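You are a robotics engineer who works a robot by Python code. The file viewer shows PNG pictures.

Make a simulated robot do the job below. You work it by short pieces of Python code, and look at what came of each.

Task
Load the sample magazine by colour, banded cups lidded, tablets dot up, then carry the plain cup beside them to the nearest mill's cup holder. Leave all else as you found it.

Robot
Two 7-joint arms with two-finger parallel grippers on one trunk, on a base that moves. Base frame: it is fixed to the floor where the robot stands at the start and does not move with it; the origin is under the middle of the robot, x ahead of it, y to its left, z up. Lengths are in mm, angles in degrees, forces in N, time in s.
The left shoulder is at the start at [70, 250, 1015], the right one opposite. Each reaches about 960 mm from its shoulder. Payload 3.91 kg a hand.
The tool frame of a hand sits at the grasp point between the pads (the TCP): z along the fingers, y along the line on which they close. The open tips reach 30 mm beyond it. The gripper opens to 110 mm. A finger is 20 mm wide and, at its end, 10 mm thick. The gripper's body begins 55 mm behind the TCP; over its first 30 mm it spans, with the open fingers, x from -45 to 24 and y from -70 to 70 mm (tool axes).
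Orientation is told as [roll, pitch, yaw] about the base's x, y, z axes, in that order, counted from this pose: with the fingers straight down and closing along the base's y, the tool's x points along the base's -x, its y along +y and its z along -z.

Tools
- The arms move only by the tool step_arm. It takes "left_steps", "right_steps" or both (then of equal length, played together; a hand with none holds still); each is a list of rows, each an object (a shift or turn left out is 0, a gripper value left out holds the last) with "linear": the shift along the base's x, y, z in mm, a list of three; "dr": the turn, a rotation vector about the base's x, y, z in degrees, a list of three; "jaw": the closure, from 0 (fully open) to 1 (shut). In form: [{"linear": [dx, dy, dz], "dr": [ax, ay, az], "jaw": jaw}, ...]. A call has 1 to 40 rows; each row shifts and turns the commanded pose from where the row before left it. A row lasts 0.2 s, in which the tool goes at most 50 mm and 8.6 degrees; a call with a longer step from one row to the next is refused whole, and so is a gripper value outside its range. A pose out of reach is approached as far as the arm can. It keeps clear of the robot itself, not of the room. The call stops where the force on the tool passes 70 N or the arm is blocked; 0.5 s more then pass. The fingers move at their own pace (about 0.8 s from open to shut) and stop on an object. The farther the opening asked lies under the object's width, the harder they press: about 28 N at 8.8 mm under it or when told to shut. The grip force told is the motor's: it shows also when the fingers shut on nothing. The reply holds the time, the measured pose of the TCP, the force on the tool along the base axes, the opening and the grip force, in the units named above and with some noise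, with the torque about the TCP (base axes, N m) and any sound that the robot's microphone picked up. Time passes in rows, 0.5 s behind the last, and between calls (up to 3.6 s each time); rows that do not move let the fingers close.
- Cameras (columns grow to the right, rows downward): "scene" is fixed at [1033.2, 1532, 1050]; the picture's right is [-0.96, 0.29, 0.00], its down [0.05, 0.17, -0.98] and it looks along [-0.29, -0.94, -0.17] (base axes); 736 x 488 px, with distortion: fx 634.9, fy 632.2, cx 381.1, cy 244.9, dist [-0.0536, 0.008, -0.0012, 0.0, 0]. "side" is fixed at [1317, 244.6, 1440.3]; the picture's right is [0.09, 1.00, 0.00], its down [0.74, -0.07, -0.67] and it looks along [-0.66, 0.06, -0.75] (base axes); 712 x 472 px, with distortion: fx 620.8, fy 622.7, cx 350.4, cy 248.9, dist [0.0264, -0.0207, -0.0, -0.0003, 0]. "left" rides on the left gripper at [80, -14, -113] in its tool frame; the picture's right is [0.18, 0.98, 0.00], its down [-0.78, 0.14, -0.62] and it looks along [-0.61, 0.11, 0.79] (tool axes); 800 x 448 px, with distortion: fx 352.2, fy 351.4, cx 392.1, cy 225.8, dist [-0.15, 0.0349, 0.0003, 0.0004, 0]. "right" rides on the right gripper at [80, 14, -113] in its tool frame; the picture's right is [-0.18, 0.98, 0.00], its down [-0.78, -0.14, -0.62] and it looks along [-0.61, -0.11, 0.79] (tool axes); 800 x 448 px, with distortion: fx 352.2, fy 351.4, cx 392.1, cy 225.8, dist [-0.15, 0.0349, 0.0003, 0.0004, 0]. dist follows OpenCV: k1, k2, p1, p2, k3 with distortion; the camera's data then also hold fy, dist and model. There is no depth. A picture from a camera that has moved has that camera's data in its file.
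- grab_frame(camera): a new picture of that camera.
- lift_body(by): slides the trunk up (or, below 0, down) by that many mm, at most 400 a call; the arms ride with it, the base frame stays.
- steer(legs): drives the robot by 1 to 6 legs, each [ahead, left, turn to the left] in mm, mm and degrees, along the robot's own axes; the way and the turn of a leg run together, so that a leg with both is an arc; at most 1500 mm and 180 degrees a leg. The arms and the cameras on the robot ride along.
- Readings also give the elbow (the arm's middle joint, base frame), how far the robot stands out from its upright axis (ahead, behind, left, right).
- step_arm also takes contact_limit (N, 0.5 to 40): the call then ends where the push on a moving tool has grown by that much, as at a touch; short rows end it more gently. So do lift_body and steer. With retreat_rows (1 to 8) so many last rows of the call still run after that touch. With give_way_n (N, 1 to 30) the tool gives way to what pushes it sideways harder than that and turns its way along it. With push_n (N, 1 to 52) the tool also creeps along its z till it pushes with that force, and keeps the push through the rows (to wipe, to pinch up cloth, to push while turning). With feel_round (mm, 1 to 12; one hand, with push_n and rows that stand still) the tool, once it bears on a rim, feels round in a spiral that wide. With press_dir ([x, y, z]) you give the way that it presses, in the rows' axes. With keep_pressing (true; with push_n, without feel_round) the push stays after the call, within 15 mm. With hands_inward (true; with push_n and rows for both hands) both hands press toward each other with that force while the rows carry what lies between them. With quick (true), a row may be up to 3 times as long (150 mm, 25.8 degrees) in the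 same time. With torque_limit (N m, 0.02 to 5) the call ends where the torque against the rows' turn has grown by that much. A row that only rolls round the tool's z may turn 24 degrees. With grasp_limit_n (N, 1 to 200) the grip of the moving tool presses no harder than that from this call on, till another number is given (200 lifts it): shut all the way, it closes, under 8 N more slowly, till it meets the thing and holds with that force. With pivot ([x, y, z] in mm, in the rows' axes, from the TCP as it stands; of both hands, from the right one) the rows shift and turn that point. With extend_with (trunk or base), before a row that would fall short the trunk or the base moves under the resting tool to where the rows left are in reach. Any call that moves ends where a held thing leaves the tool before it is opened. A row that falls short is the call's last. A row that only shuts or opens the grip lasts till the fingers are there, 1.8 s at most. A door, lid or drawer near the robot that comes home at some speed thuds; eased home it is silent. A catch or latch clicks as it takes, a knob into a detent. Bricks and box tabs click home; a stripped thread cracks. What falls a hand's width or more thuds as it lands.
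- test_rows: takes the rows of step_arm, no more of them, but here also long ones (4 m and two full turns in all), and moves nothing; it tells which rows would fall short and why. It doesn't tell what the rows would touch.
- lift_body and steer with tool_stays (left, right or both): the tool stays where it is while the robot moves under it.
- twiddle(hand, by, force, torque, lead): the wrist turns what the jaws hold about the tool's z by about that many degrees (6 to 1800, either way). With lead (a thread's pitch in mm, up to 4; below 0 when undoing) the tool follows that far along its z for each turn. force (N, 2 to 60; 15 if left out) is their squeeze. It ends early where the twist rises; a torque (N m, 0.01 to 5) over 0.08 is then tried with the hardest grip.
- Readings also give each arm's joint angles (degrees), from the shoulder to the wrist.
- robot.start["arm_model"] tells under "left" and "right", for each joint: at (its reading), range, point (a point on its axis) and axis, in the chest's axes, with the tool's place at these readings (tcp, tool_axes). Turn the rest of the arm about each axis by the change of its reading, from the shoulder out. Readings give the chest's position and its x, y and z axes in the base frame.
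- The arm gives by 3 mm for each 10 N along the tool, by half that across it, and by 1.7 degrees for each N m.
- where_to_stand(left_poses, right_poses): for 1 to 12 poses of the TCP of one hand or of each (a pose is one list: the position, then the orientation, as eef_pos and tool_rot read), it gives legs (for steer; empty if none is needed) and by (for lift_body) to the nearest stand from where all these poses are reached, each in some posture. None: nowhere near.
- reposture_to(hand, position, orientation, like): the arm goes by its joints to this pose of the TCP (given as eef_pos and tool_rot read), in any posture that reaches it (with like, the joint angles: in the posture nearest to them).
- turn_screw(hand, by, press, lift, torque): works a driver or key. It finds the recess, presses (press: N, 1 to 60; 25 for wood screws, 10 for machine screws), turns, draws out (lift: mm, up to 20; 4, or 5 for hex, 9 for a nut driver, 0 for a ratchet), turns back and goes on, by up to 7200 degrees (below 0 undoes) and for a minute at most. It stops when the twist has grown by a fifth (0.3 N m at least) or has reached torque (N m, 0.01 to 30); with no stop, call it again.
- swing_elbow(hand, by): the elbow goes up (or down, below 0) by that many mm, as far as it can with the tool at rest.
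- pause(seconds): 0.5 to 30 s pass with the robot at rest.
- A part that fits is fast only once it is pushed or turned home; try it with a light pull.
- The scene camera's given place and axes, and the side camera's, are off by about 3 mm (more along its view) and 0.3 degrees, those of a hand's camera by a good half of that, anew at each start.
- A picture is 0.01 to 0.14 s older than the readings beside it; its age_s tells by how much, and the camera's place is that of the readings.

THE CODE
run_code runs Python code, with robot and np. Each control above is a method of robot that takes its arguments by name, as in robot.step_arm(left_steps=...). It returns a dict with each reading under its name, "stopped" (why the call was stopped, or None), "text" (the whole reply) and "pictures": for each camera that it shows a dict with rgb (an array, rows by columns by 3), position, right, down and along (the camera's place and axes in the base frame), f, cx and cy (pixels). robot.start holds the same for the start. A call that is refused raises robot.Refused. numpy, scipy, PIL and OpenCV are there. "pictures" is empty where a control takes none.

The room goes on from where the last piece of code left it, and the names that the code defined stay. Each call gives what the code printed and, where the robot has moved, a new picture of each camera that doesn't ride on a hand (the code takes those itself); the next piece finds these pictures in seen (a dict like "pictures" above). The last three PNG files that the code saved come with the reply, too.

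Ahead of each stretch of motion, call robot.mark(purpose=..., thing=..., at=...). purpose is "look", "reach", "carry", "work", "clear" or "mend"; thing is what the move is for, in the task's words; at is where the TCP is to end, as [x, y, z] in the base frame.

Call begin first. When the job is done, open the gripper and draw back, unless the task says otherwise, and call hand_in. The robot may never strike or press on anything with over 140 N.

Request:
begin()

```text
The code runs in /workdir/runs/start0.
time_s: 0.0
left_eef_pos: [387.4, 527.7, 863.8]
left_tool_rot: [0.0, 0.1, 0.0]
left_wrist_force: [0.8, 0.2, -0.9]
left_torque: [0.03, -0.03, -0.03]
left_finger_gap: 110.0
left_finger_force: 0.0
left_joint angles: [-10.2, 71.9, 30.5, 119.9, 83.2, -115.5, 21.9]
left_elbow: [66.9, 628.7, 896.3]
right_eef_pos: [420.8, 53.3, 891.8]
right_tool_rot: [-0.1, 0.1, 0.0]
right_wrist_force: [0.1, 0.0, -0.9]
right_torque: [0.01, 0.01, -0.01]
right_finger_gap: 109.8
right_finger_force: 0.0
right_joint angles: [85.3, 10.4, -74.9, 111.9, -89.1, 104.9, -79.0]
right_elbow: [466.9, -303.0, 984.4]
trunk travel left (down, up): [-450.0, 490.0]
robot x, y, heading: [4.4, 1.5, -0.1]
stands out: [531.0, 290.0, 712.0, 372.0]
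chest position: [3.8, 2.6, 1014.0]
chest axes: [[1.0, 0.0, -0.003], [0.0, 1.0, -0.0019], [0.003, 0.0019, 1.0]]
at 0 s; pictures: scene, side
```

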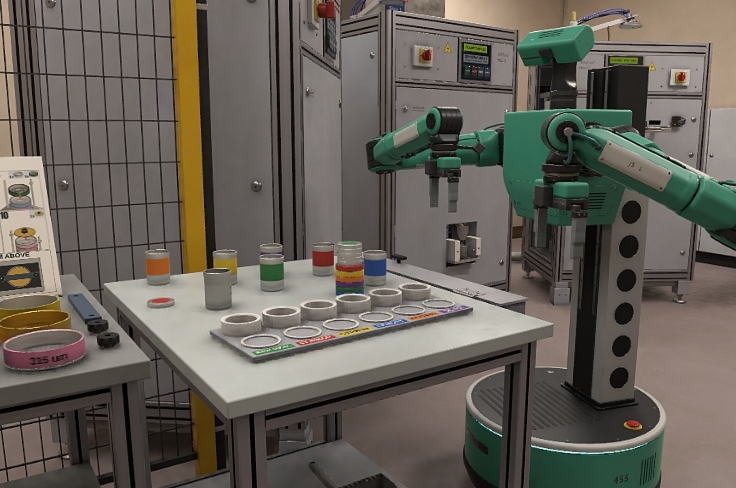

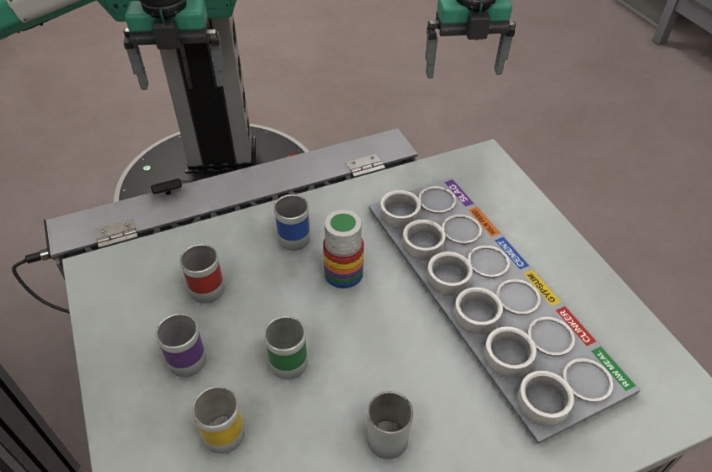

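```python
from PIL import Image
import cv2
print(robot.start.keys())
print(robot.start['arm_model'])
P={}
for c in ['scene','side','left','right']:
    r=robot.grab_frame(camera=c)
    P[c]=r['pictures'][c]
    print(c,{k:v for k,v in P[c].items() if k!='rgb'})
def save(img,name,s=1,crop=None):
    im=Image.fromarray(np.asarray(img).astype(np.uint8))
    if crop: im=im.crop(crop)
    if s!=1: im=im.resize((int(im.width*s),int(im.height*s)),Image.LANCZOS)
    im.save(name)
save(P['left']['rgb'],'left.png',1.5);save(P['right']['rgb'],'right.png',1.5)
save(P['scene']['rgb'],'scene.png',3,(0,140,560,440))
```

```text
dict_keys(['stopped', 'text', 'time_s', 'left_eef_pos', 'left_tool_rot', 'left_wrist_force', 'left_torque', 'left_finger_gap', 'left_finger_force', 'left_joint angles', 'left_elbow', 'right_eef_pos', 'right_tool_rot', 'right_wrist_force', 'right_torque', 'right_finger_gap', 'right_finger_force', 'right_joint angles', 'right_elbow', 'trunk travel left (down, up)', 'robot x, y, heading', 'stands out', 'chest position', 'chest axes', 'pictures', 'arm_model'])
{'left': {'at': [-10.2, 71.88, 30.5, 119.92, 83.22, -115.51, 21.91], 'range': [[-66.0, 170.0], [-23.0, 147.0], [-147.0, 147.0], [2.0, 144.0], [-164.0, 164.0], [-115.0, 115.0], [-172.0, 172.0]], 'point': [[67.0, 172.4, 0.9], [67.0, 248.0, 1.0], [60.5, 362.1, -35.5], [64.0, 631.6, -114.3], [171.2, 609.6, -65.0], [381.4, 524.5, 44.2], [381.6, 524.7, -10.8]], 'axis': [[0.0, -1.0, -0.0019], [0.9847, 0.0003, -0.1742], [0.0542, -0.951, 0.3045], [0.3572, -0.2663, -0.8953], [-0.8352, 0.338, -0.4338], [-0.373, -0.9278, -0.0047], [-0.005, -0.0031, 1.0]], 'slides': [False, False, False, False, False, False, False], 'tcp': [382.3, 525.1, -145.8], 'tool_axes': [[-1.0, -0.0001, -0.005], [-0.0002, 1.0, 0.0031], [0.005, 0.0031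, -1.0]]}, 'right': {'at': [85.34, 10.39, -74.94, 111.85, -89.12, 104.87, -79.03], 'range': [[-66.0, 170.0], [-23.0, 147.0], [-147.0, 147.0], [2.0, 144.0], [-164.0, 164.0], [-115.0, 115.0], [-172.0, 172.0]], 'point': [[67.0, -176.4, 0.2], [67.0, -252.0, 0.0], [184.7, -273.6, -9.2], [463.1, -305.0, -26.0], [460.8, -189.0, 5.0], [414.3, 49.5, 70.0], [414.6, 49.7, 15.0]], 'axis': [[0.0, -1.0, -0.0019], [-0.0783, 0.0019, -0.9969], [0.9806, -0.1801, -0.0774], [0.029, -0.2574, 0.9659], [-0.185, 0.9482, 0.2583], [-0.9817, -0.1901, -0.0052], [0.0048, 0.0027, -1.0]], 'slides': [False, False, False, False, False, False, False], 'tcp': [415.2, 50.0, -120.0], 'tool_axes': [[-1.0, 0.0002, -0.0048], [0.0001, 1.0, 0.0027], [0.0048, 0.0027, -1.0]]}}
scene {'position': array([1033.2, 1532. , 1050. ]), 'right': array([-0.9568,  0.2907,  0.    ]), 'down': array([ 0.0506,  0.1666, -0.9847]), 'along': array([-0.2862, -0.9422, -0.1741]), 'f': 634.9, 'cx': 381.1, 'cy': 244.9, 'fy': 632.2, 'dist': array([-0.0536,  0.008 , -0.0012,  0.    ,  0.    ]), 'model': 'radial', 'age_s': 0.084}
side {'position': array([1317. ,  244.6, 1440.3]), 'right': array([0.0942, 0.9955, 0.    ]), 'down': array([ 0.7421, -0.0702, -0.6666]), 'along': array([-0.6636,  0.0628, -0.7454]), 'f': 620.8, 'cx': 350.4, 'cy': 248.9, 'fy': 622.7, 'dist': array([ 0.0264, -0.0207, -0.    , -0.0003,  0.    ]), 'model': 'radial', 'age_s': 0.093}
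left {'position': array([307.1, 513.8, 978.3]), 'right': array([-0.1799,  0.9837, -0.002 ]), 'down': array([0.7763, 0.1433, 0.6139]), 'along': array([ 0.6042,  0.1089, -0.7894]), 'f': 352.2, 'cx': 392.1, 'cy': 225.8, 'fy': 351.4, 'dist': array([-0.15  ,  0.0349,  0.0003,  0.0004,  0.    ]), 'model': 'radial', 'age_s': 0.099}
right {'position': array([ 340. ,   67.9, 1004.9]), 'right': array([ 0.1779,  0.9841, -0.0016]), 'down': array([ 0.7759, -0.1392,  0.6154]), 'along': array([ 0.6054, -0.1107, -0.7883]), 'f': 352.2, 'cx': 392.1, 'cy': 225.8, 'fy': 351.4, 'dist': array([-0.15  ,  0.0349,  0.0003,  0.0004,  0.    ]), 'model': 'radial', 'age_s': 0.083}
at 0 s; pictures: left.png, right.png, scene.png
```

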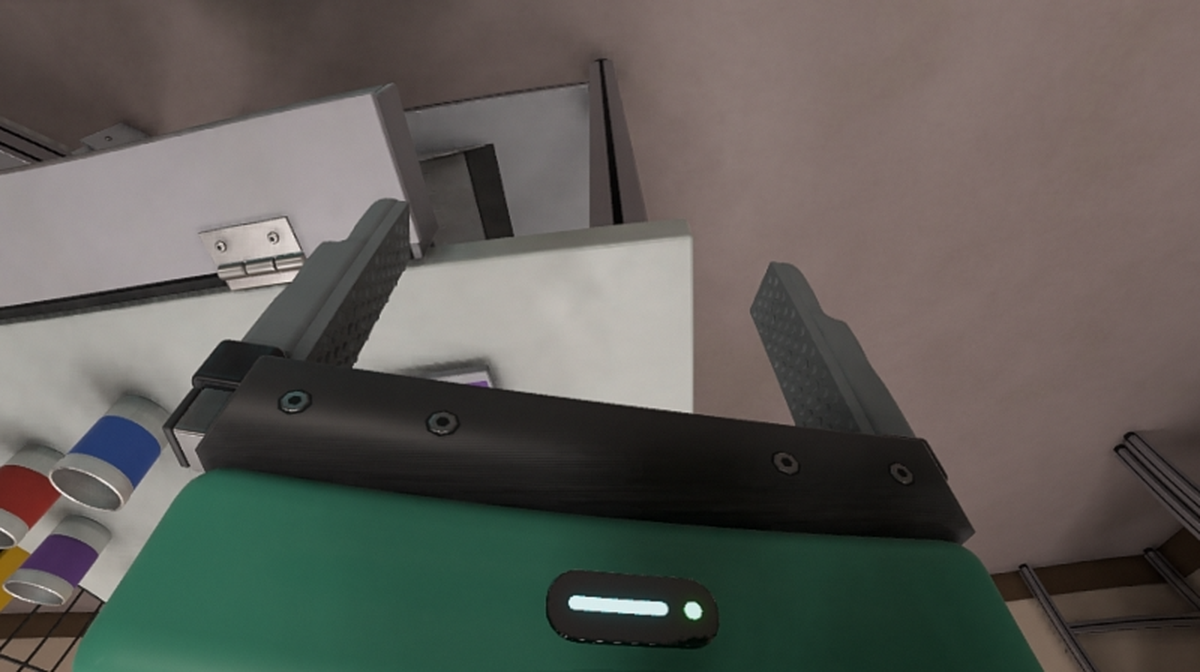

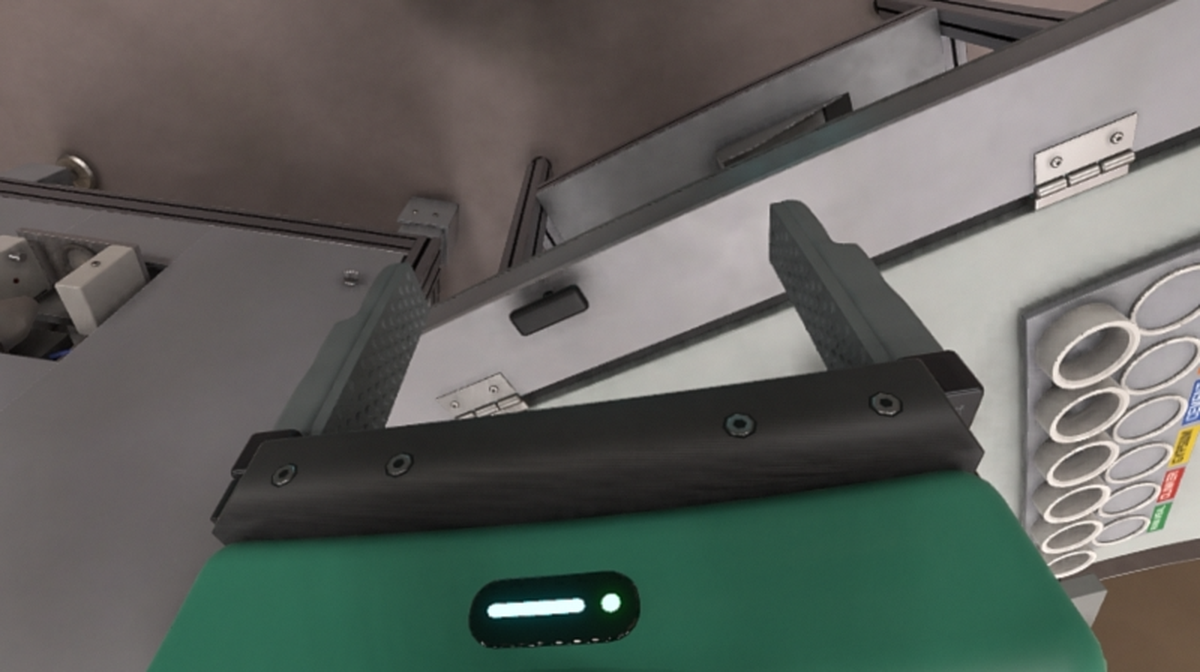

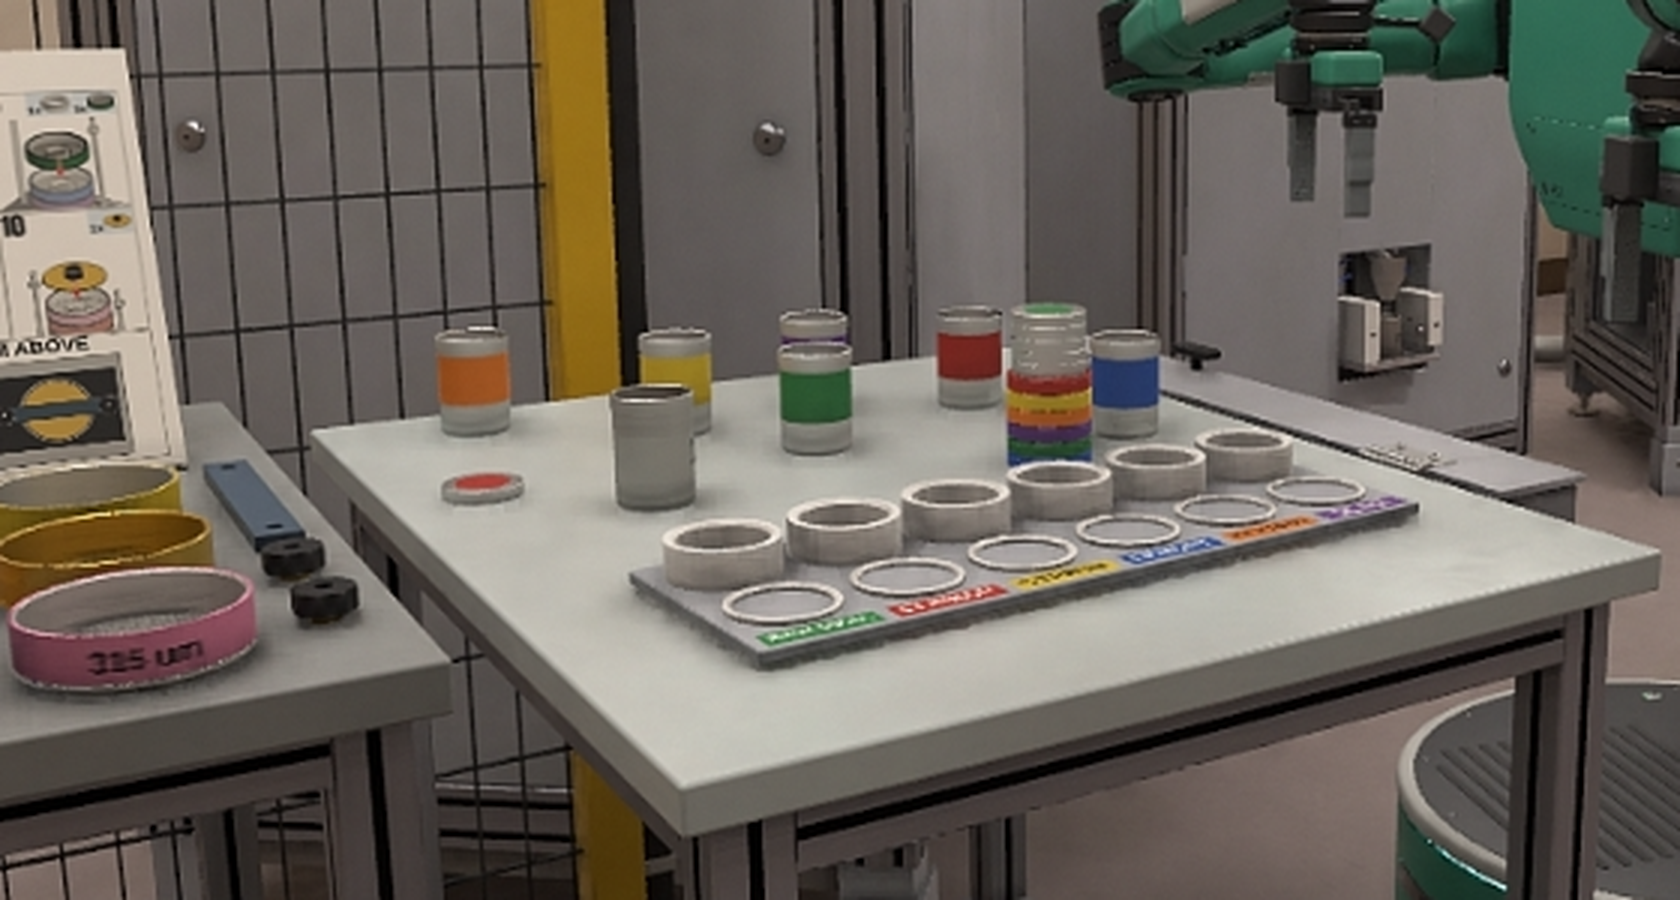

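```python
def grab(c,n=1):
    acc=None
    for i in range(n):
        p=robot.grab_frame(camera=c)['pictures'][c]
        acc=p['rgb'].astype(float) if acc is None else acc+p['rgb']
    p=dict(p); p['rgb']=(acc/n)
    return p
S=grab('scene',12); D=grab('side',12)
print(robot.grab_frame(camera='side')['time_s'])
save(S['rgb'],'a.png',10,(310,225,410,315))
save(D['rgb'],'b.png',8,(260,180,400,300))
save(D['rgb'],'c.png',2.2)
```

```text
Traceback (most recent call last):
  File "code2", line 10, in <module>
    print(robot.grab_frame(camera='side')['time_s'])
          ~~~~~~~~~~~~~~~~~~~~~~~~~~~~~~~^^^^^^^^^^
KeyError: 'time_s'
at 0 s; pictures: none, as the robot has not moved
```

```python
save(S['rgb'],'a.png',10,(310,225,410,315))
save(D['rgb'],'b.png',8,(260,180,400,300))
save(D['rgb'],'c.png',2.2)
```

```text
at 0 s; pictures: a.png, b.png, c.png
```

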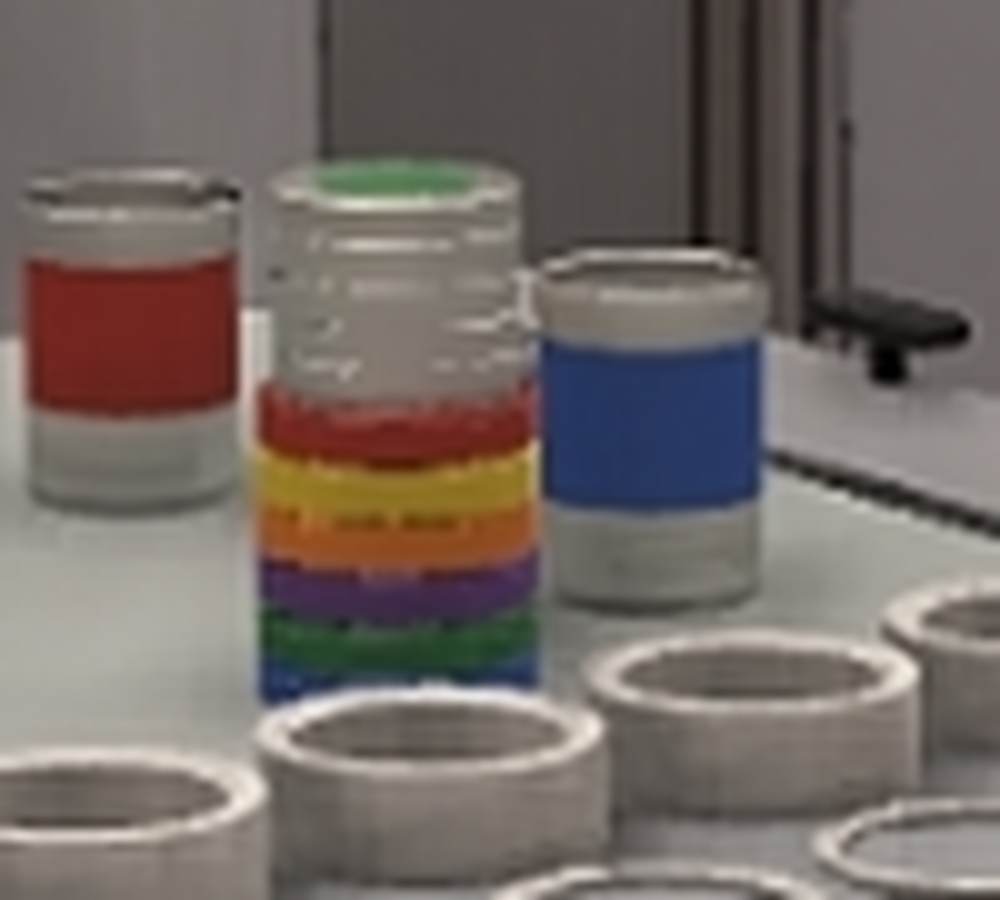

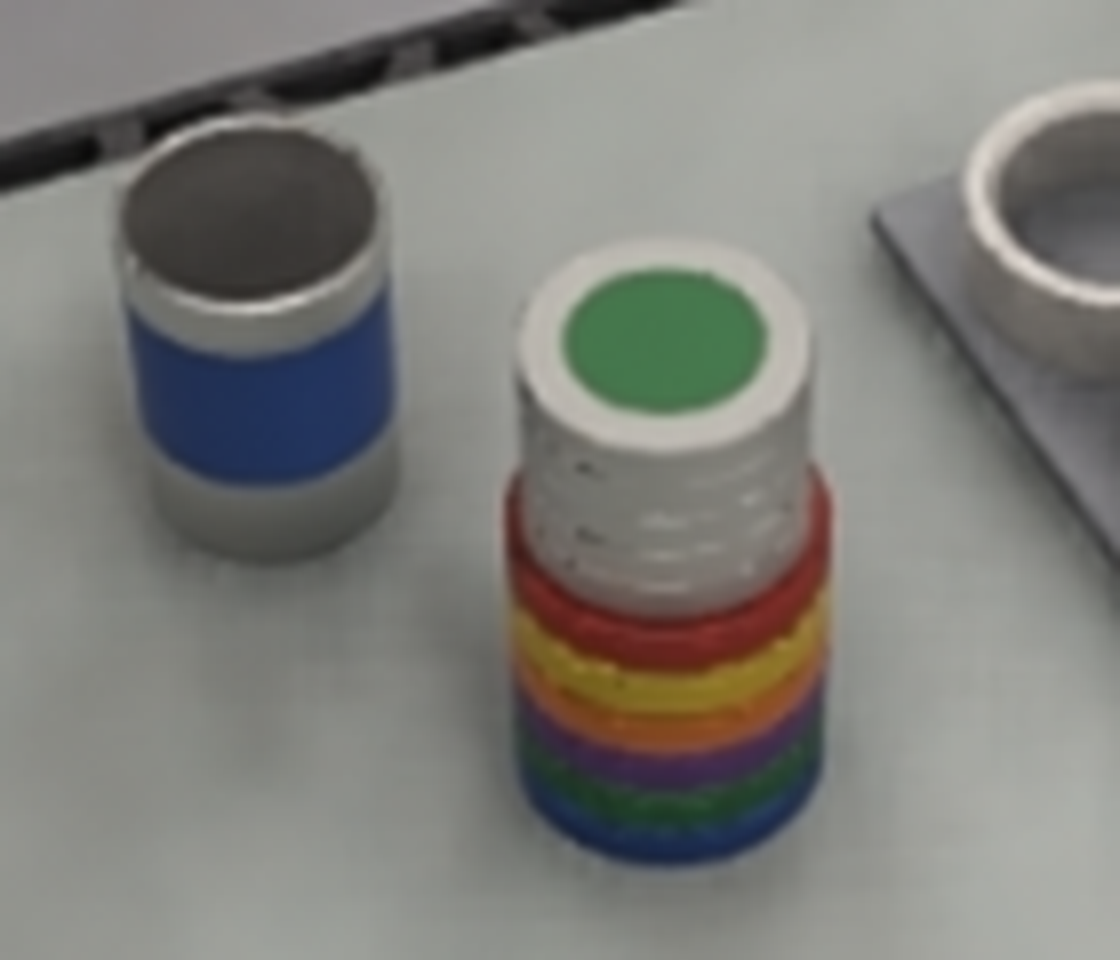

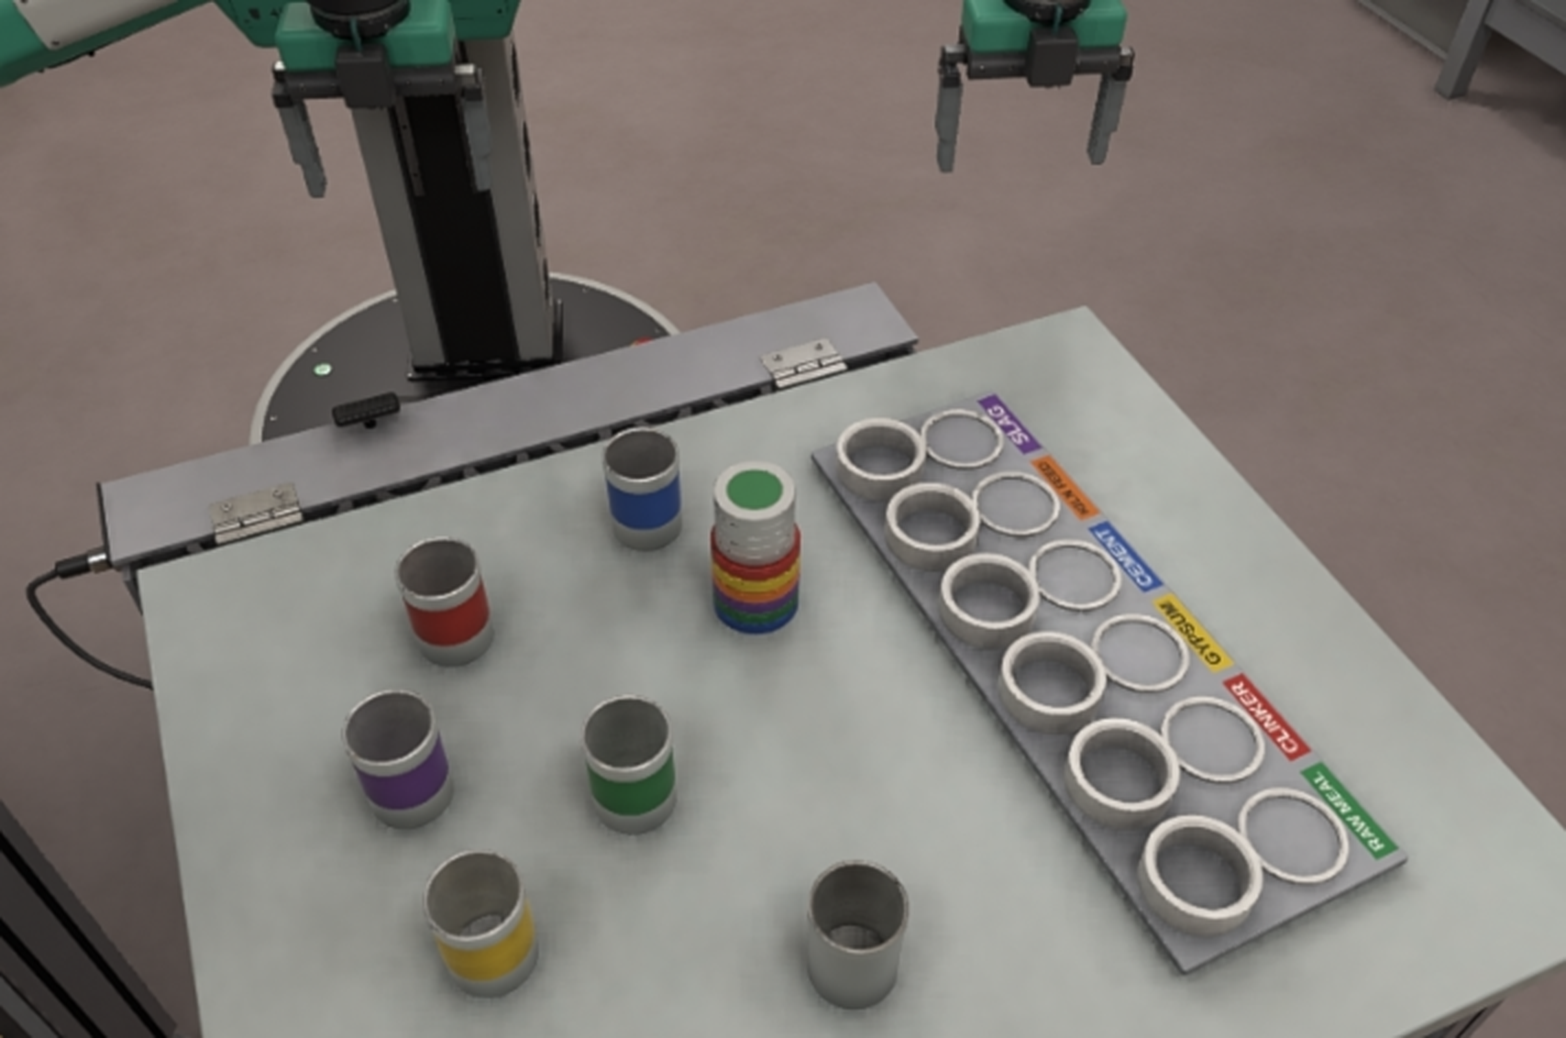

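```python
from scipy.spatial.transform import Rotation as Rot
from scipy.optimize import least_squares
def camR(p):
    R=np.array([p['right'],p['down'],p['along']],float)
    U,_,Vt=np.linalg.svd(R); return U@Vt
def K(p): return np.array([[p['f'],0,p['cx']],[0,p['fy'],p['cy']],[0,0,1.]])
def proj(p,X):
    X=np.atleast_2d(np.asarray(X,float)); c=(X-p['position'])@camR(p).T
    x=c[:,0]/c[:,2];y=c[:,1]/c[:,2];k1,k2,p1,p2,k3=p['dist'];r2=x*x+y*y
    d=1+k1*r2+k2*r2**2+k3*r2**3
    xd=x*d+2*p1*x*y+p2*(r2+2*x*x); yd=y*d+p1*(r2+2*y*y)+2*p2*x*y
    return np.stack([xd*p['f']+p['cx'],yd*p['fy']+p['cy']],1)
def ray(p,uv):
    uv=np.atleast_2d(np.asarray(uv,float))
    n=cv2.undistortPointsIter(uv.reshape(-1,1,2),K(p),np.array(p['dist'],float),None,None,(cv2.TERM_CRITERIA_COUNT|cv2.TERM_CRITERIA_EPS,100,1e-10)).reshape(-1,2)
    d=np.c_[n,np.ones(len(n))]@camR(p); return d/np.linalg.norm(d,axis=1)[:,None]
def onz(p,uv,z):
    d=ray(p,uv); t=(z-p['position'][2])/d[:,2]; return np.squeeze(p['position']+d*t[:,None])
def tri(*obs):
    A=np.zeros((3,3));b=np.zeros(3);L=[]
    for p,uv in obs:
        d=ray(p,uv)[0];M=np.eye(3)-np.outer(d,d);A+=M;b+=M@p['position'];L.append((M,p['position']))
    X=np.linalg.solve(A,b); return X,[round(float(np.linalg.norm(M@(X-o))),1) for M,o in L]
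np.set_printoptions(precision=1,suppress=True,linewidth=150)
def s3(x,y): return ((x+.5)/3-.5,(y+.5)/3-.5+140)
def d22(x,y): return ((x+.5)/2.2-.5,(y+.5)/2.2-.5)
for n,a,b in [('tabcorner near left',s3(1658,553),d22(1086,306)),('mag c1',s3(1418,503),d22(990,393)),('mag c2',s3(760,657),d22(1406,856)),('mag c3',s3(630,573),d22(1185,969)),
 ('green tab',s3(1049,310),d22(754,489)),('blue top',s3(1125,335),d22(641,453)),('red top',s3(969,312),d22(439,567)),('purple',s3(813,316),d22(390,724)),('green',s3(815,348),d22(627,732)),('yellow',s3(675,333),d22(475,893)),('plain',s3(652,391),d22(858,904)),
 ('sock green',s3(723,536),d22(1201,868)),('sock purple',s3(1243,439),d22(881,450)),('ring green',s3(783,601),d22(1294,834)),('ring purple',s3(1316,489),d22(962,437))]:
    print(n,*tri((S,a),(D,b)))
save(S['rgb'],'a.png',8,(420,190,520,290))
save(S['rgb'],'b.png',3,(330,0,736,320))
save(grab('right',8)['rgb'][::-1,::-1],'c.png',5,(600,120,800,360))
```

```text
tabcorner near left [431.3 593.2 719. ] [1.5, 1.5]
mag c1 [538.9 488.7 729.2] [0.4, 0.4]
mag c2 [956.8 647.6 729.5] [0.7, 0.7]
mag c3 [1012.6  499.7  731.2] [0.4, 0.4]
green tab [723.1 289.8 828.5] [0.8, 0.8]
blue top [648.7 219.3 794.2] [0.6, 0.6]
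red top [738.2  90.4 794.1] [0.3, 0.3]
purple [856.2  71.  794.3] [1.4, 1.4]
green [872.6 204.5 793.9] [0.1, 0.1]
yellow [964.9 124.2 795.2] [0.2, 0.2]
plain [989.9 320.3 794.3] [0.2, 0.2]
sock green [964.1 518.3 753. ] [0.7, 0.7]
sock purple [618.7 390.  753.2] [0.1, 0.1]
ring green [939.4 585.5 735.7] [0.1, 0.1]
ring purple [593.  455.9 734.9] [0.8, 0.8]
at 0 s; pictures: a.png, b.png, c.png
```

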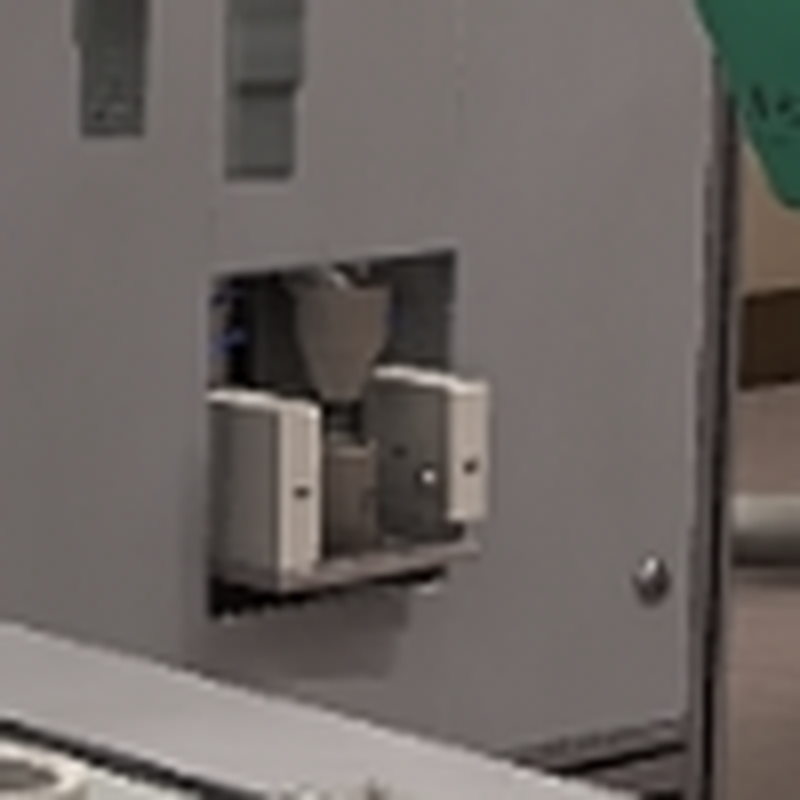

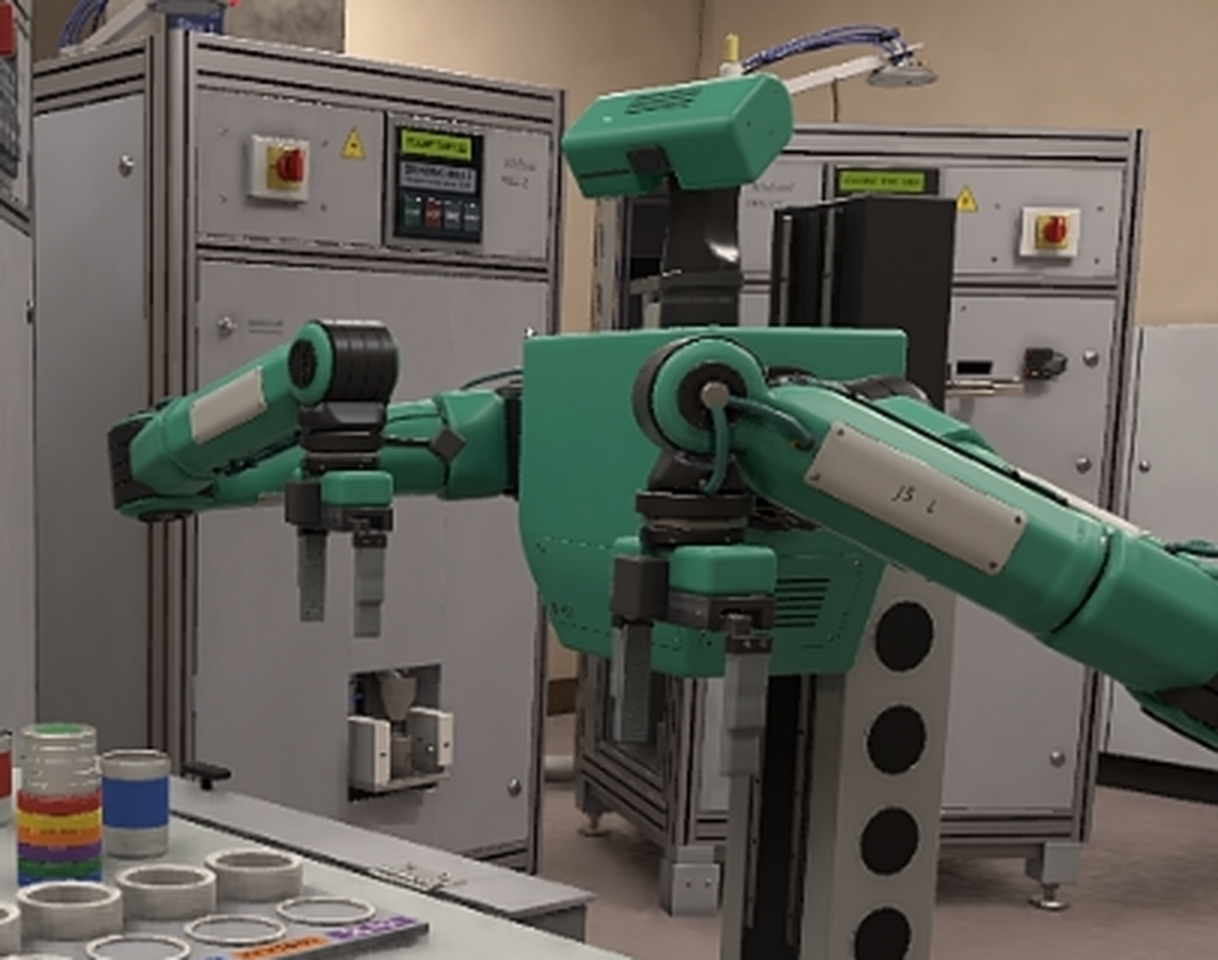

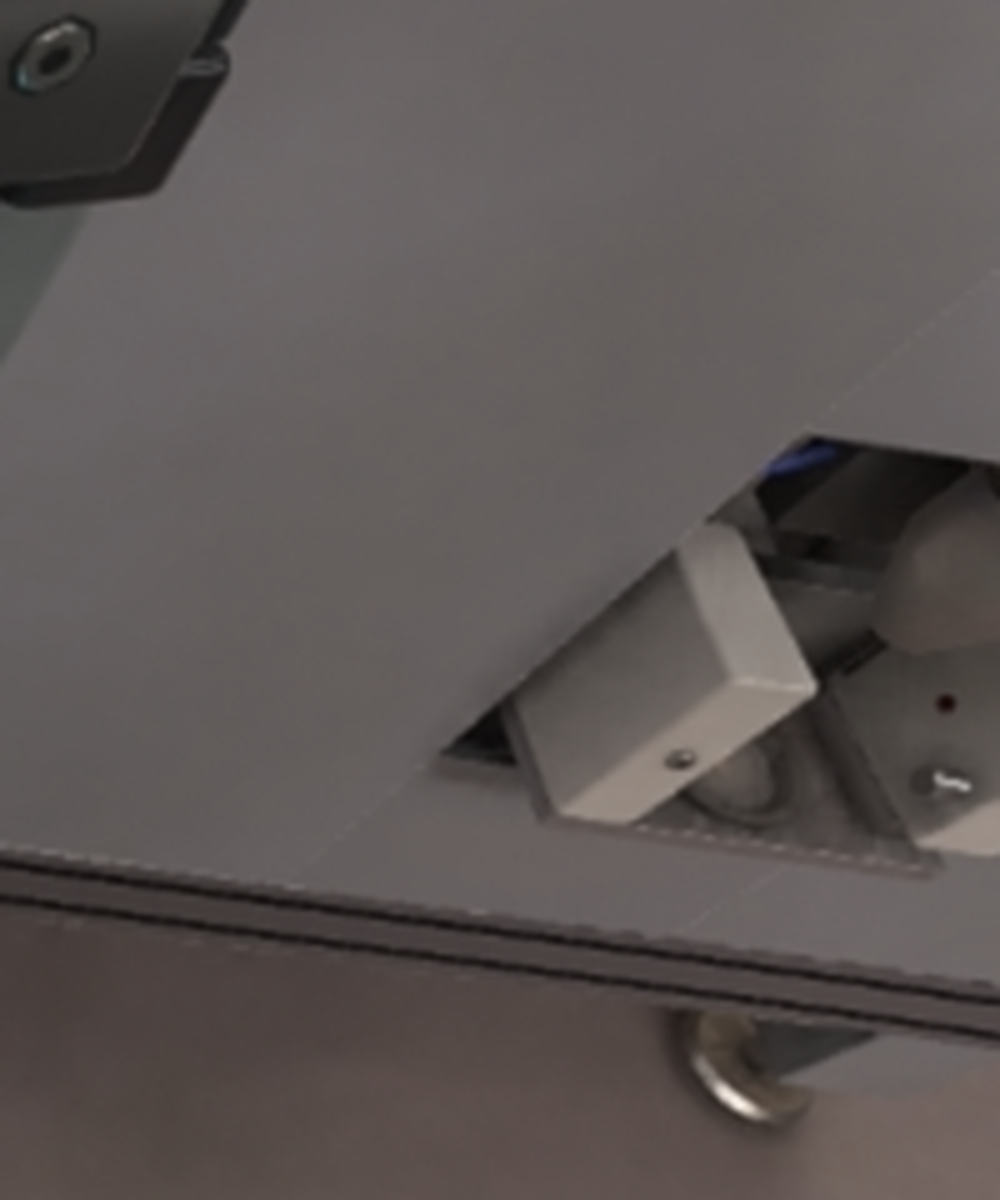

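```python
Rr=grab('right',8); Lf=grab('left',8)
def s8(x,y): return ((x+.5)/8-.5+420,(y+.5)/8-.5+190)
def r5(x,y): return (799-((x+.5)/5-.5+600),447-((y+.5)/5-.5+120))
for n,a,b in [('Lblock top outer',s8(278,405),r5(735,683)),('Lblock top inner',s8(318,402),r5(815,688)),('opening TL',s8(211,276),r5(805,435)),('opening BL',s8(209,621),r5(440,754)),('floor FL',s8(278,577),r5(548,817)),('floor FR',s8(478,544),r5(942,866)),('screw',s8(302,491),r5(681,760))]:
    print(n,*tri((S,a),(Rr,b)))
save(S['rgb'],'a.png',4,(180,0,420,280))
save(Rr['rgb'][::-1,::-1],'b.png',2)
save(Lf['rgb'][::-1,::-1],'c.png',2)
```

```text
Lblock top outer [ 359.9 -122.4  800.6] [66.8, 66.8]
Lblock top inner [ 351.1 -114.   807.5] [72.1, 72.1]
opening TL [ 379.2 -105.3  845.5] [55.4, 55.4]
opening BL [ 381.1 -156.7  719. ] [75.3, 75.3]
floor FL [ 359.6 -149.1  735.7] [76.6, 76.6]
floor FR [ 314.7 -109.7  776.9] [102.5, 102.5]
screw [ 353.9 -133.4  771.9] [75.5, 75.5]
at 0 s; pictures: a.png, b.png, c.png
```

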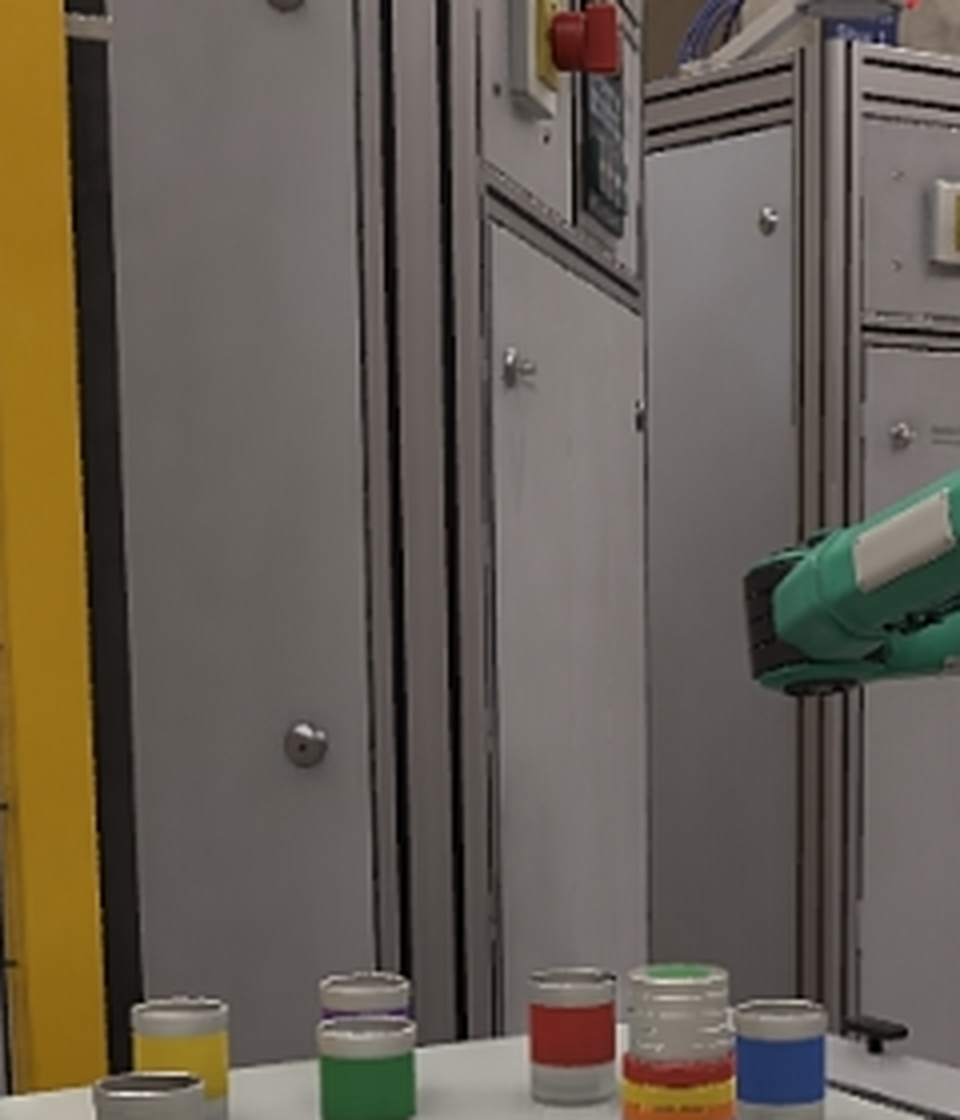

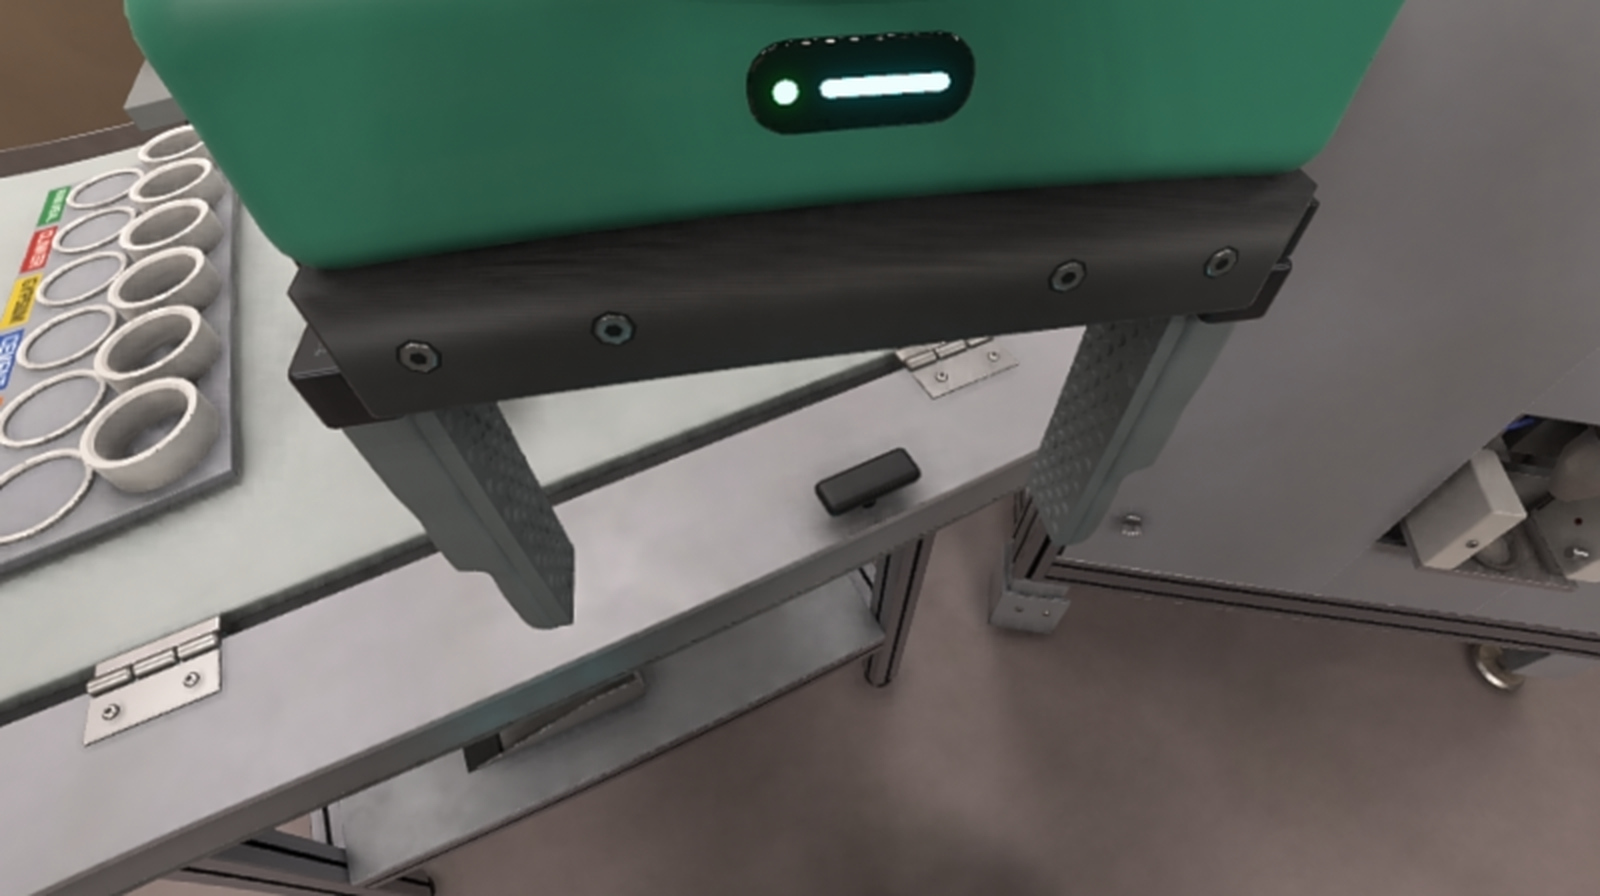

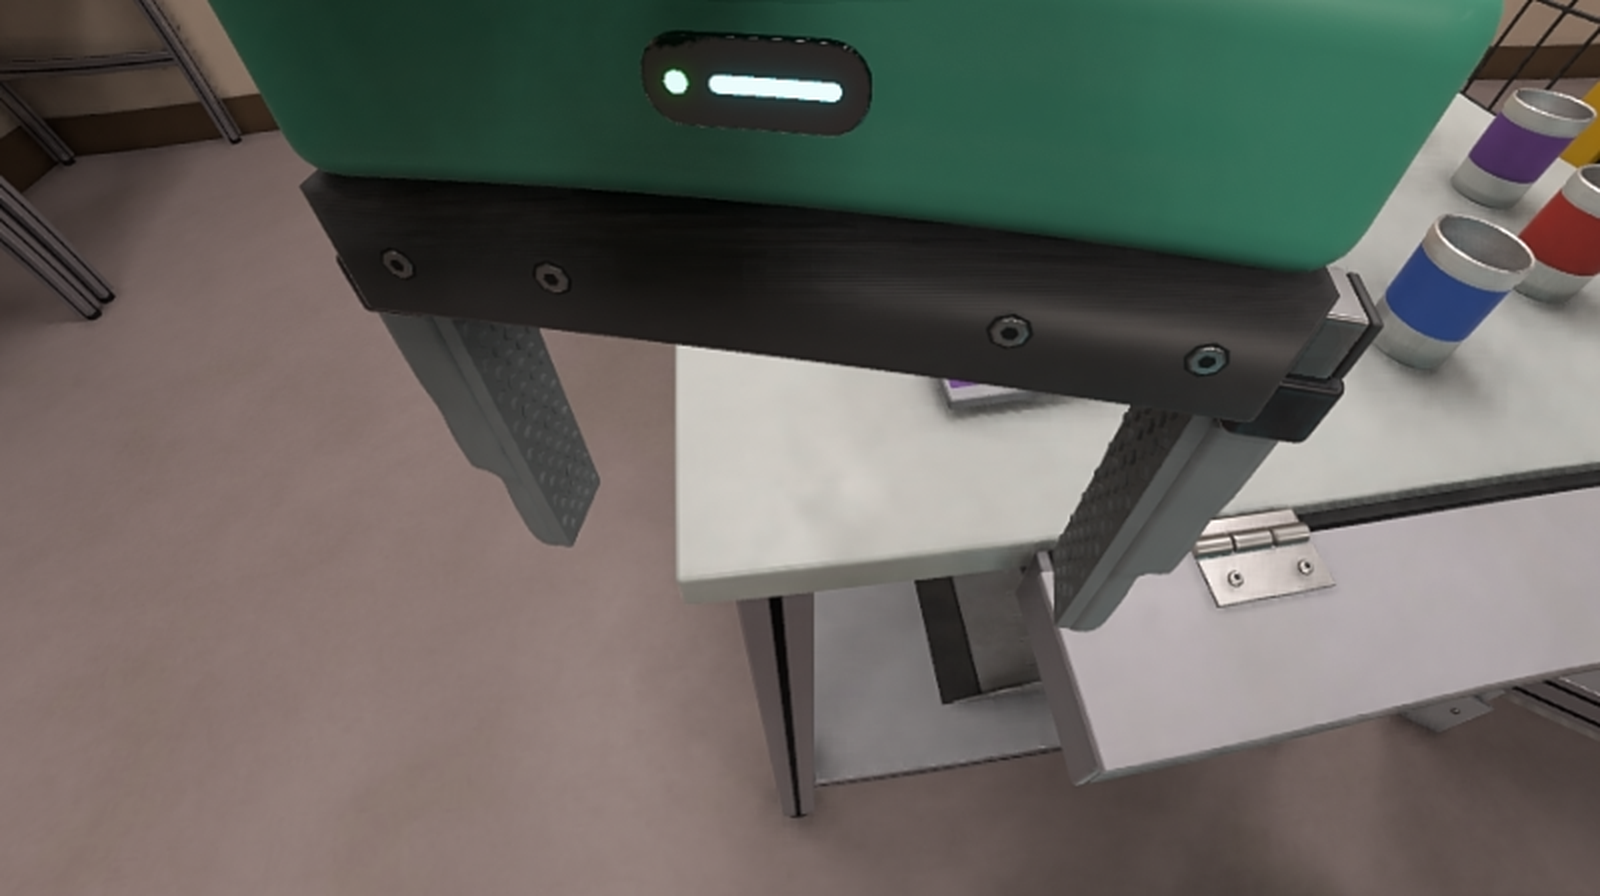

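```python
zt=721
for n,p,uv in [('A',D,d22(1086,306)),('B',D,d22(139,570)),('C',S,s3(683,785)),('D',S,s3(311,432)),('A s',S,s3(1658,553)),('A l',Lf,(799-678/2,447-580/2))]:
    print(n,onz(p,uv,zt))
print('duct',tri((S,s3(1583,474)),(D,d22(877,283))), onz(D,d22(103,484),728), onz(D,d22(877,283),728))
print('sieve table',onz(S,s3(450,665),730),onz(S,s3(222,403),730))
print('orange',onz(S,s3(472,331),794.3),'red tab',onz(S,s3(483,483),729.5))
# mill 1 foot, floor etc
print('mill foot',onz(Rr,(799-1030/2,447-630/2),0), 'table leg',onz(Rr,(799-878/2,447-684/2),0),onz(Lf,(799-797/2,447-817/2),0))
save(S['rgb'],'a.png',8,(135,235,300,320))
save(S['rgb'],'b.png',6,(200,270,480,370))
save(D['rgb'],'c.png',5,(360,170,650,450))
```

```text
A [431.4 592.9 721. ]
B [ 655.5 -133.1  721. ]
C [1001.6  770.3  721. ]
D [1228.8   49.9  721. ]
A s [438.  602.1 721. ]
A l [424.4 590.7 721. ]
duct (array([384.6, 423.2, 720.3]), [1.1, 1.1]) [ 575.1 -172.7  728. ] [392.9 421.6 728. ]
sieve table [1100.6  620.3  730. ] [1302.5  -32.3  730. ]
orange [1109.2   67.2  794.3] red tab [1097.9  272.   729.5]
mill foot [ 693.9 -334.1   -0. ] table leg [657.1 -85.7  -0. ] [451.5 560.    0. ]
at 0 s; pictures: a.png, b.png, c.png
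```

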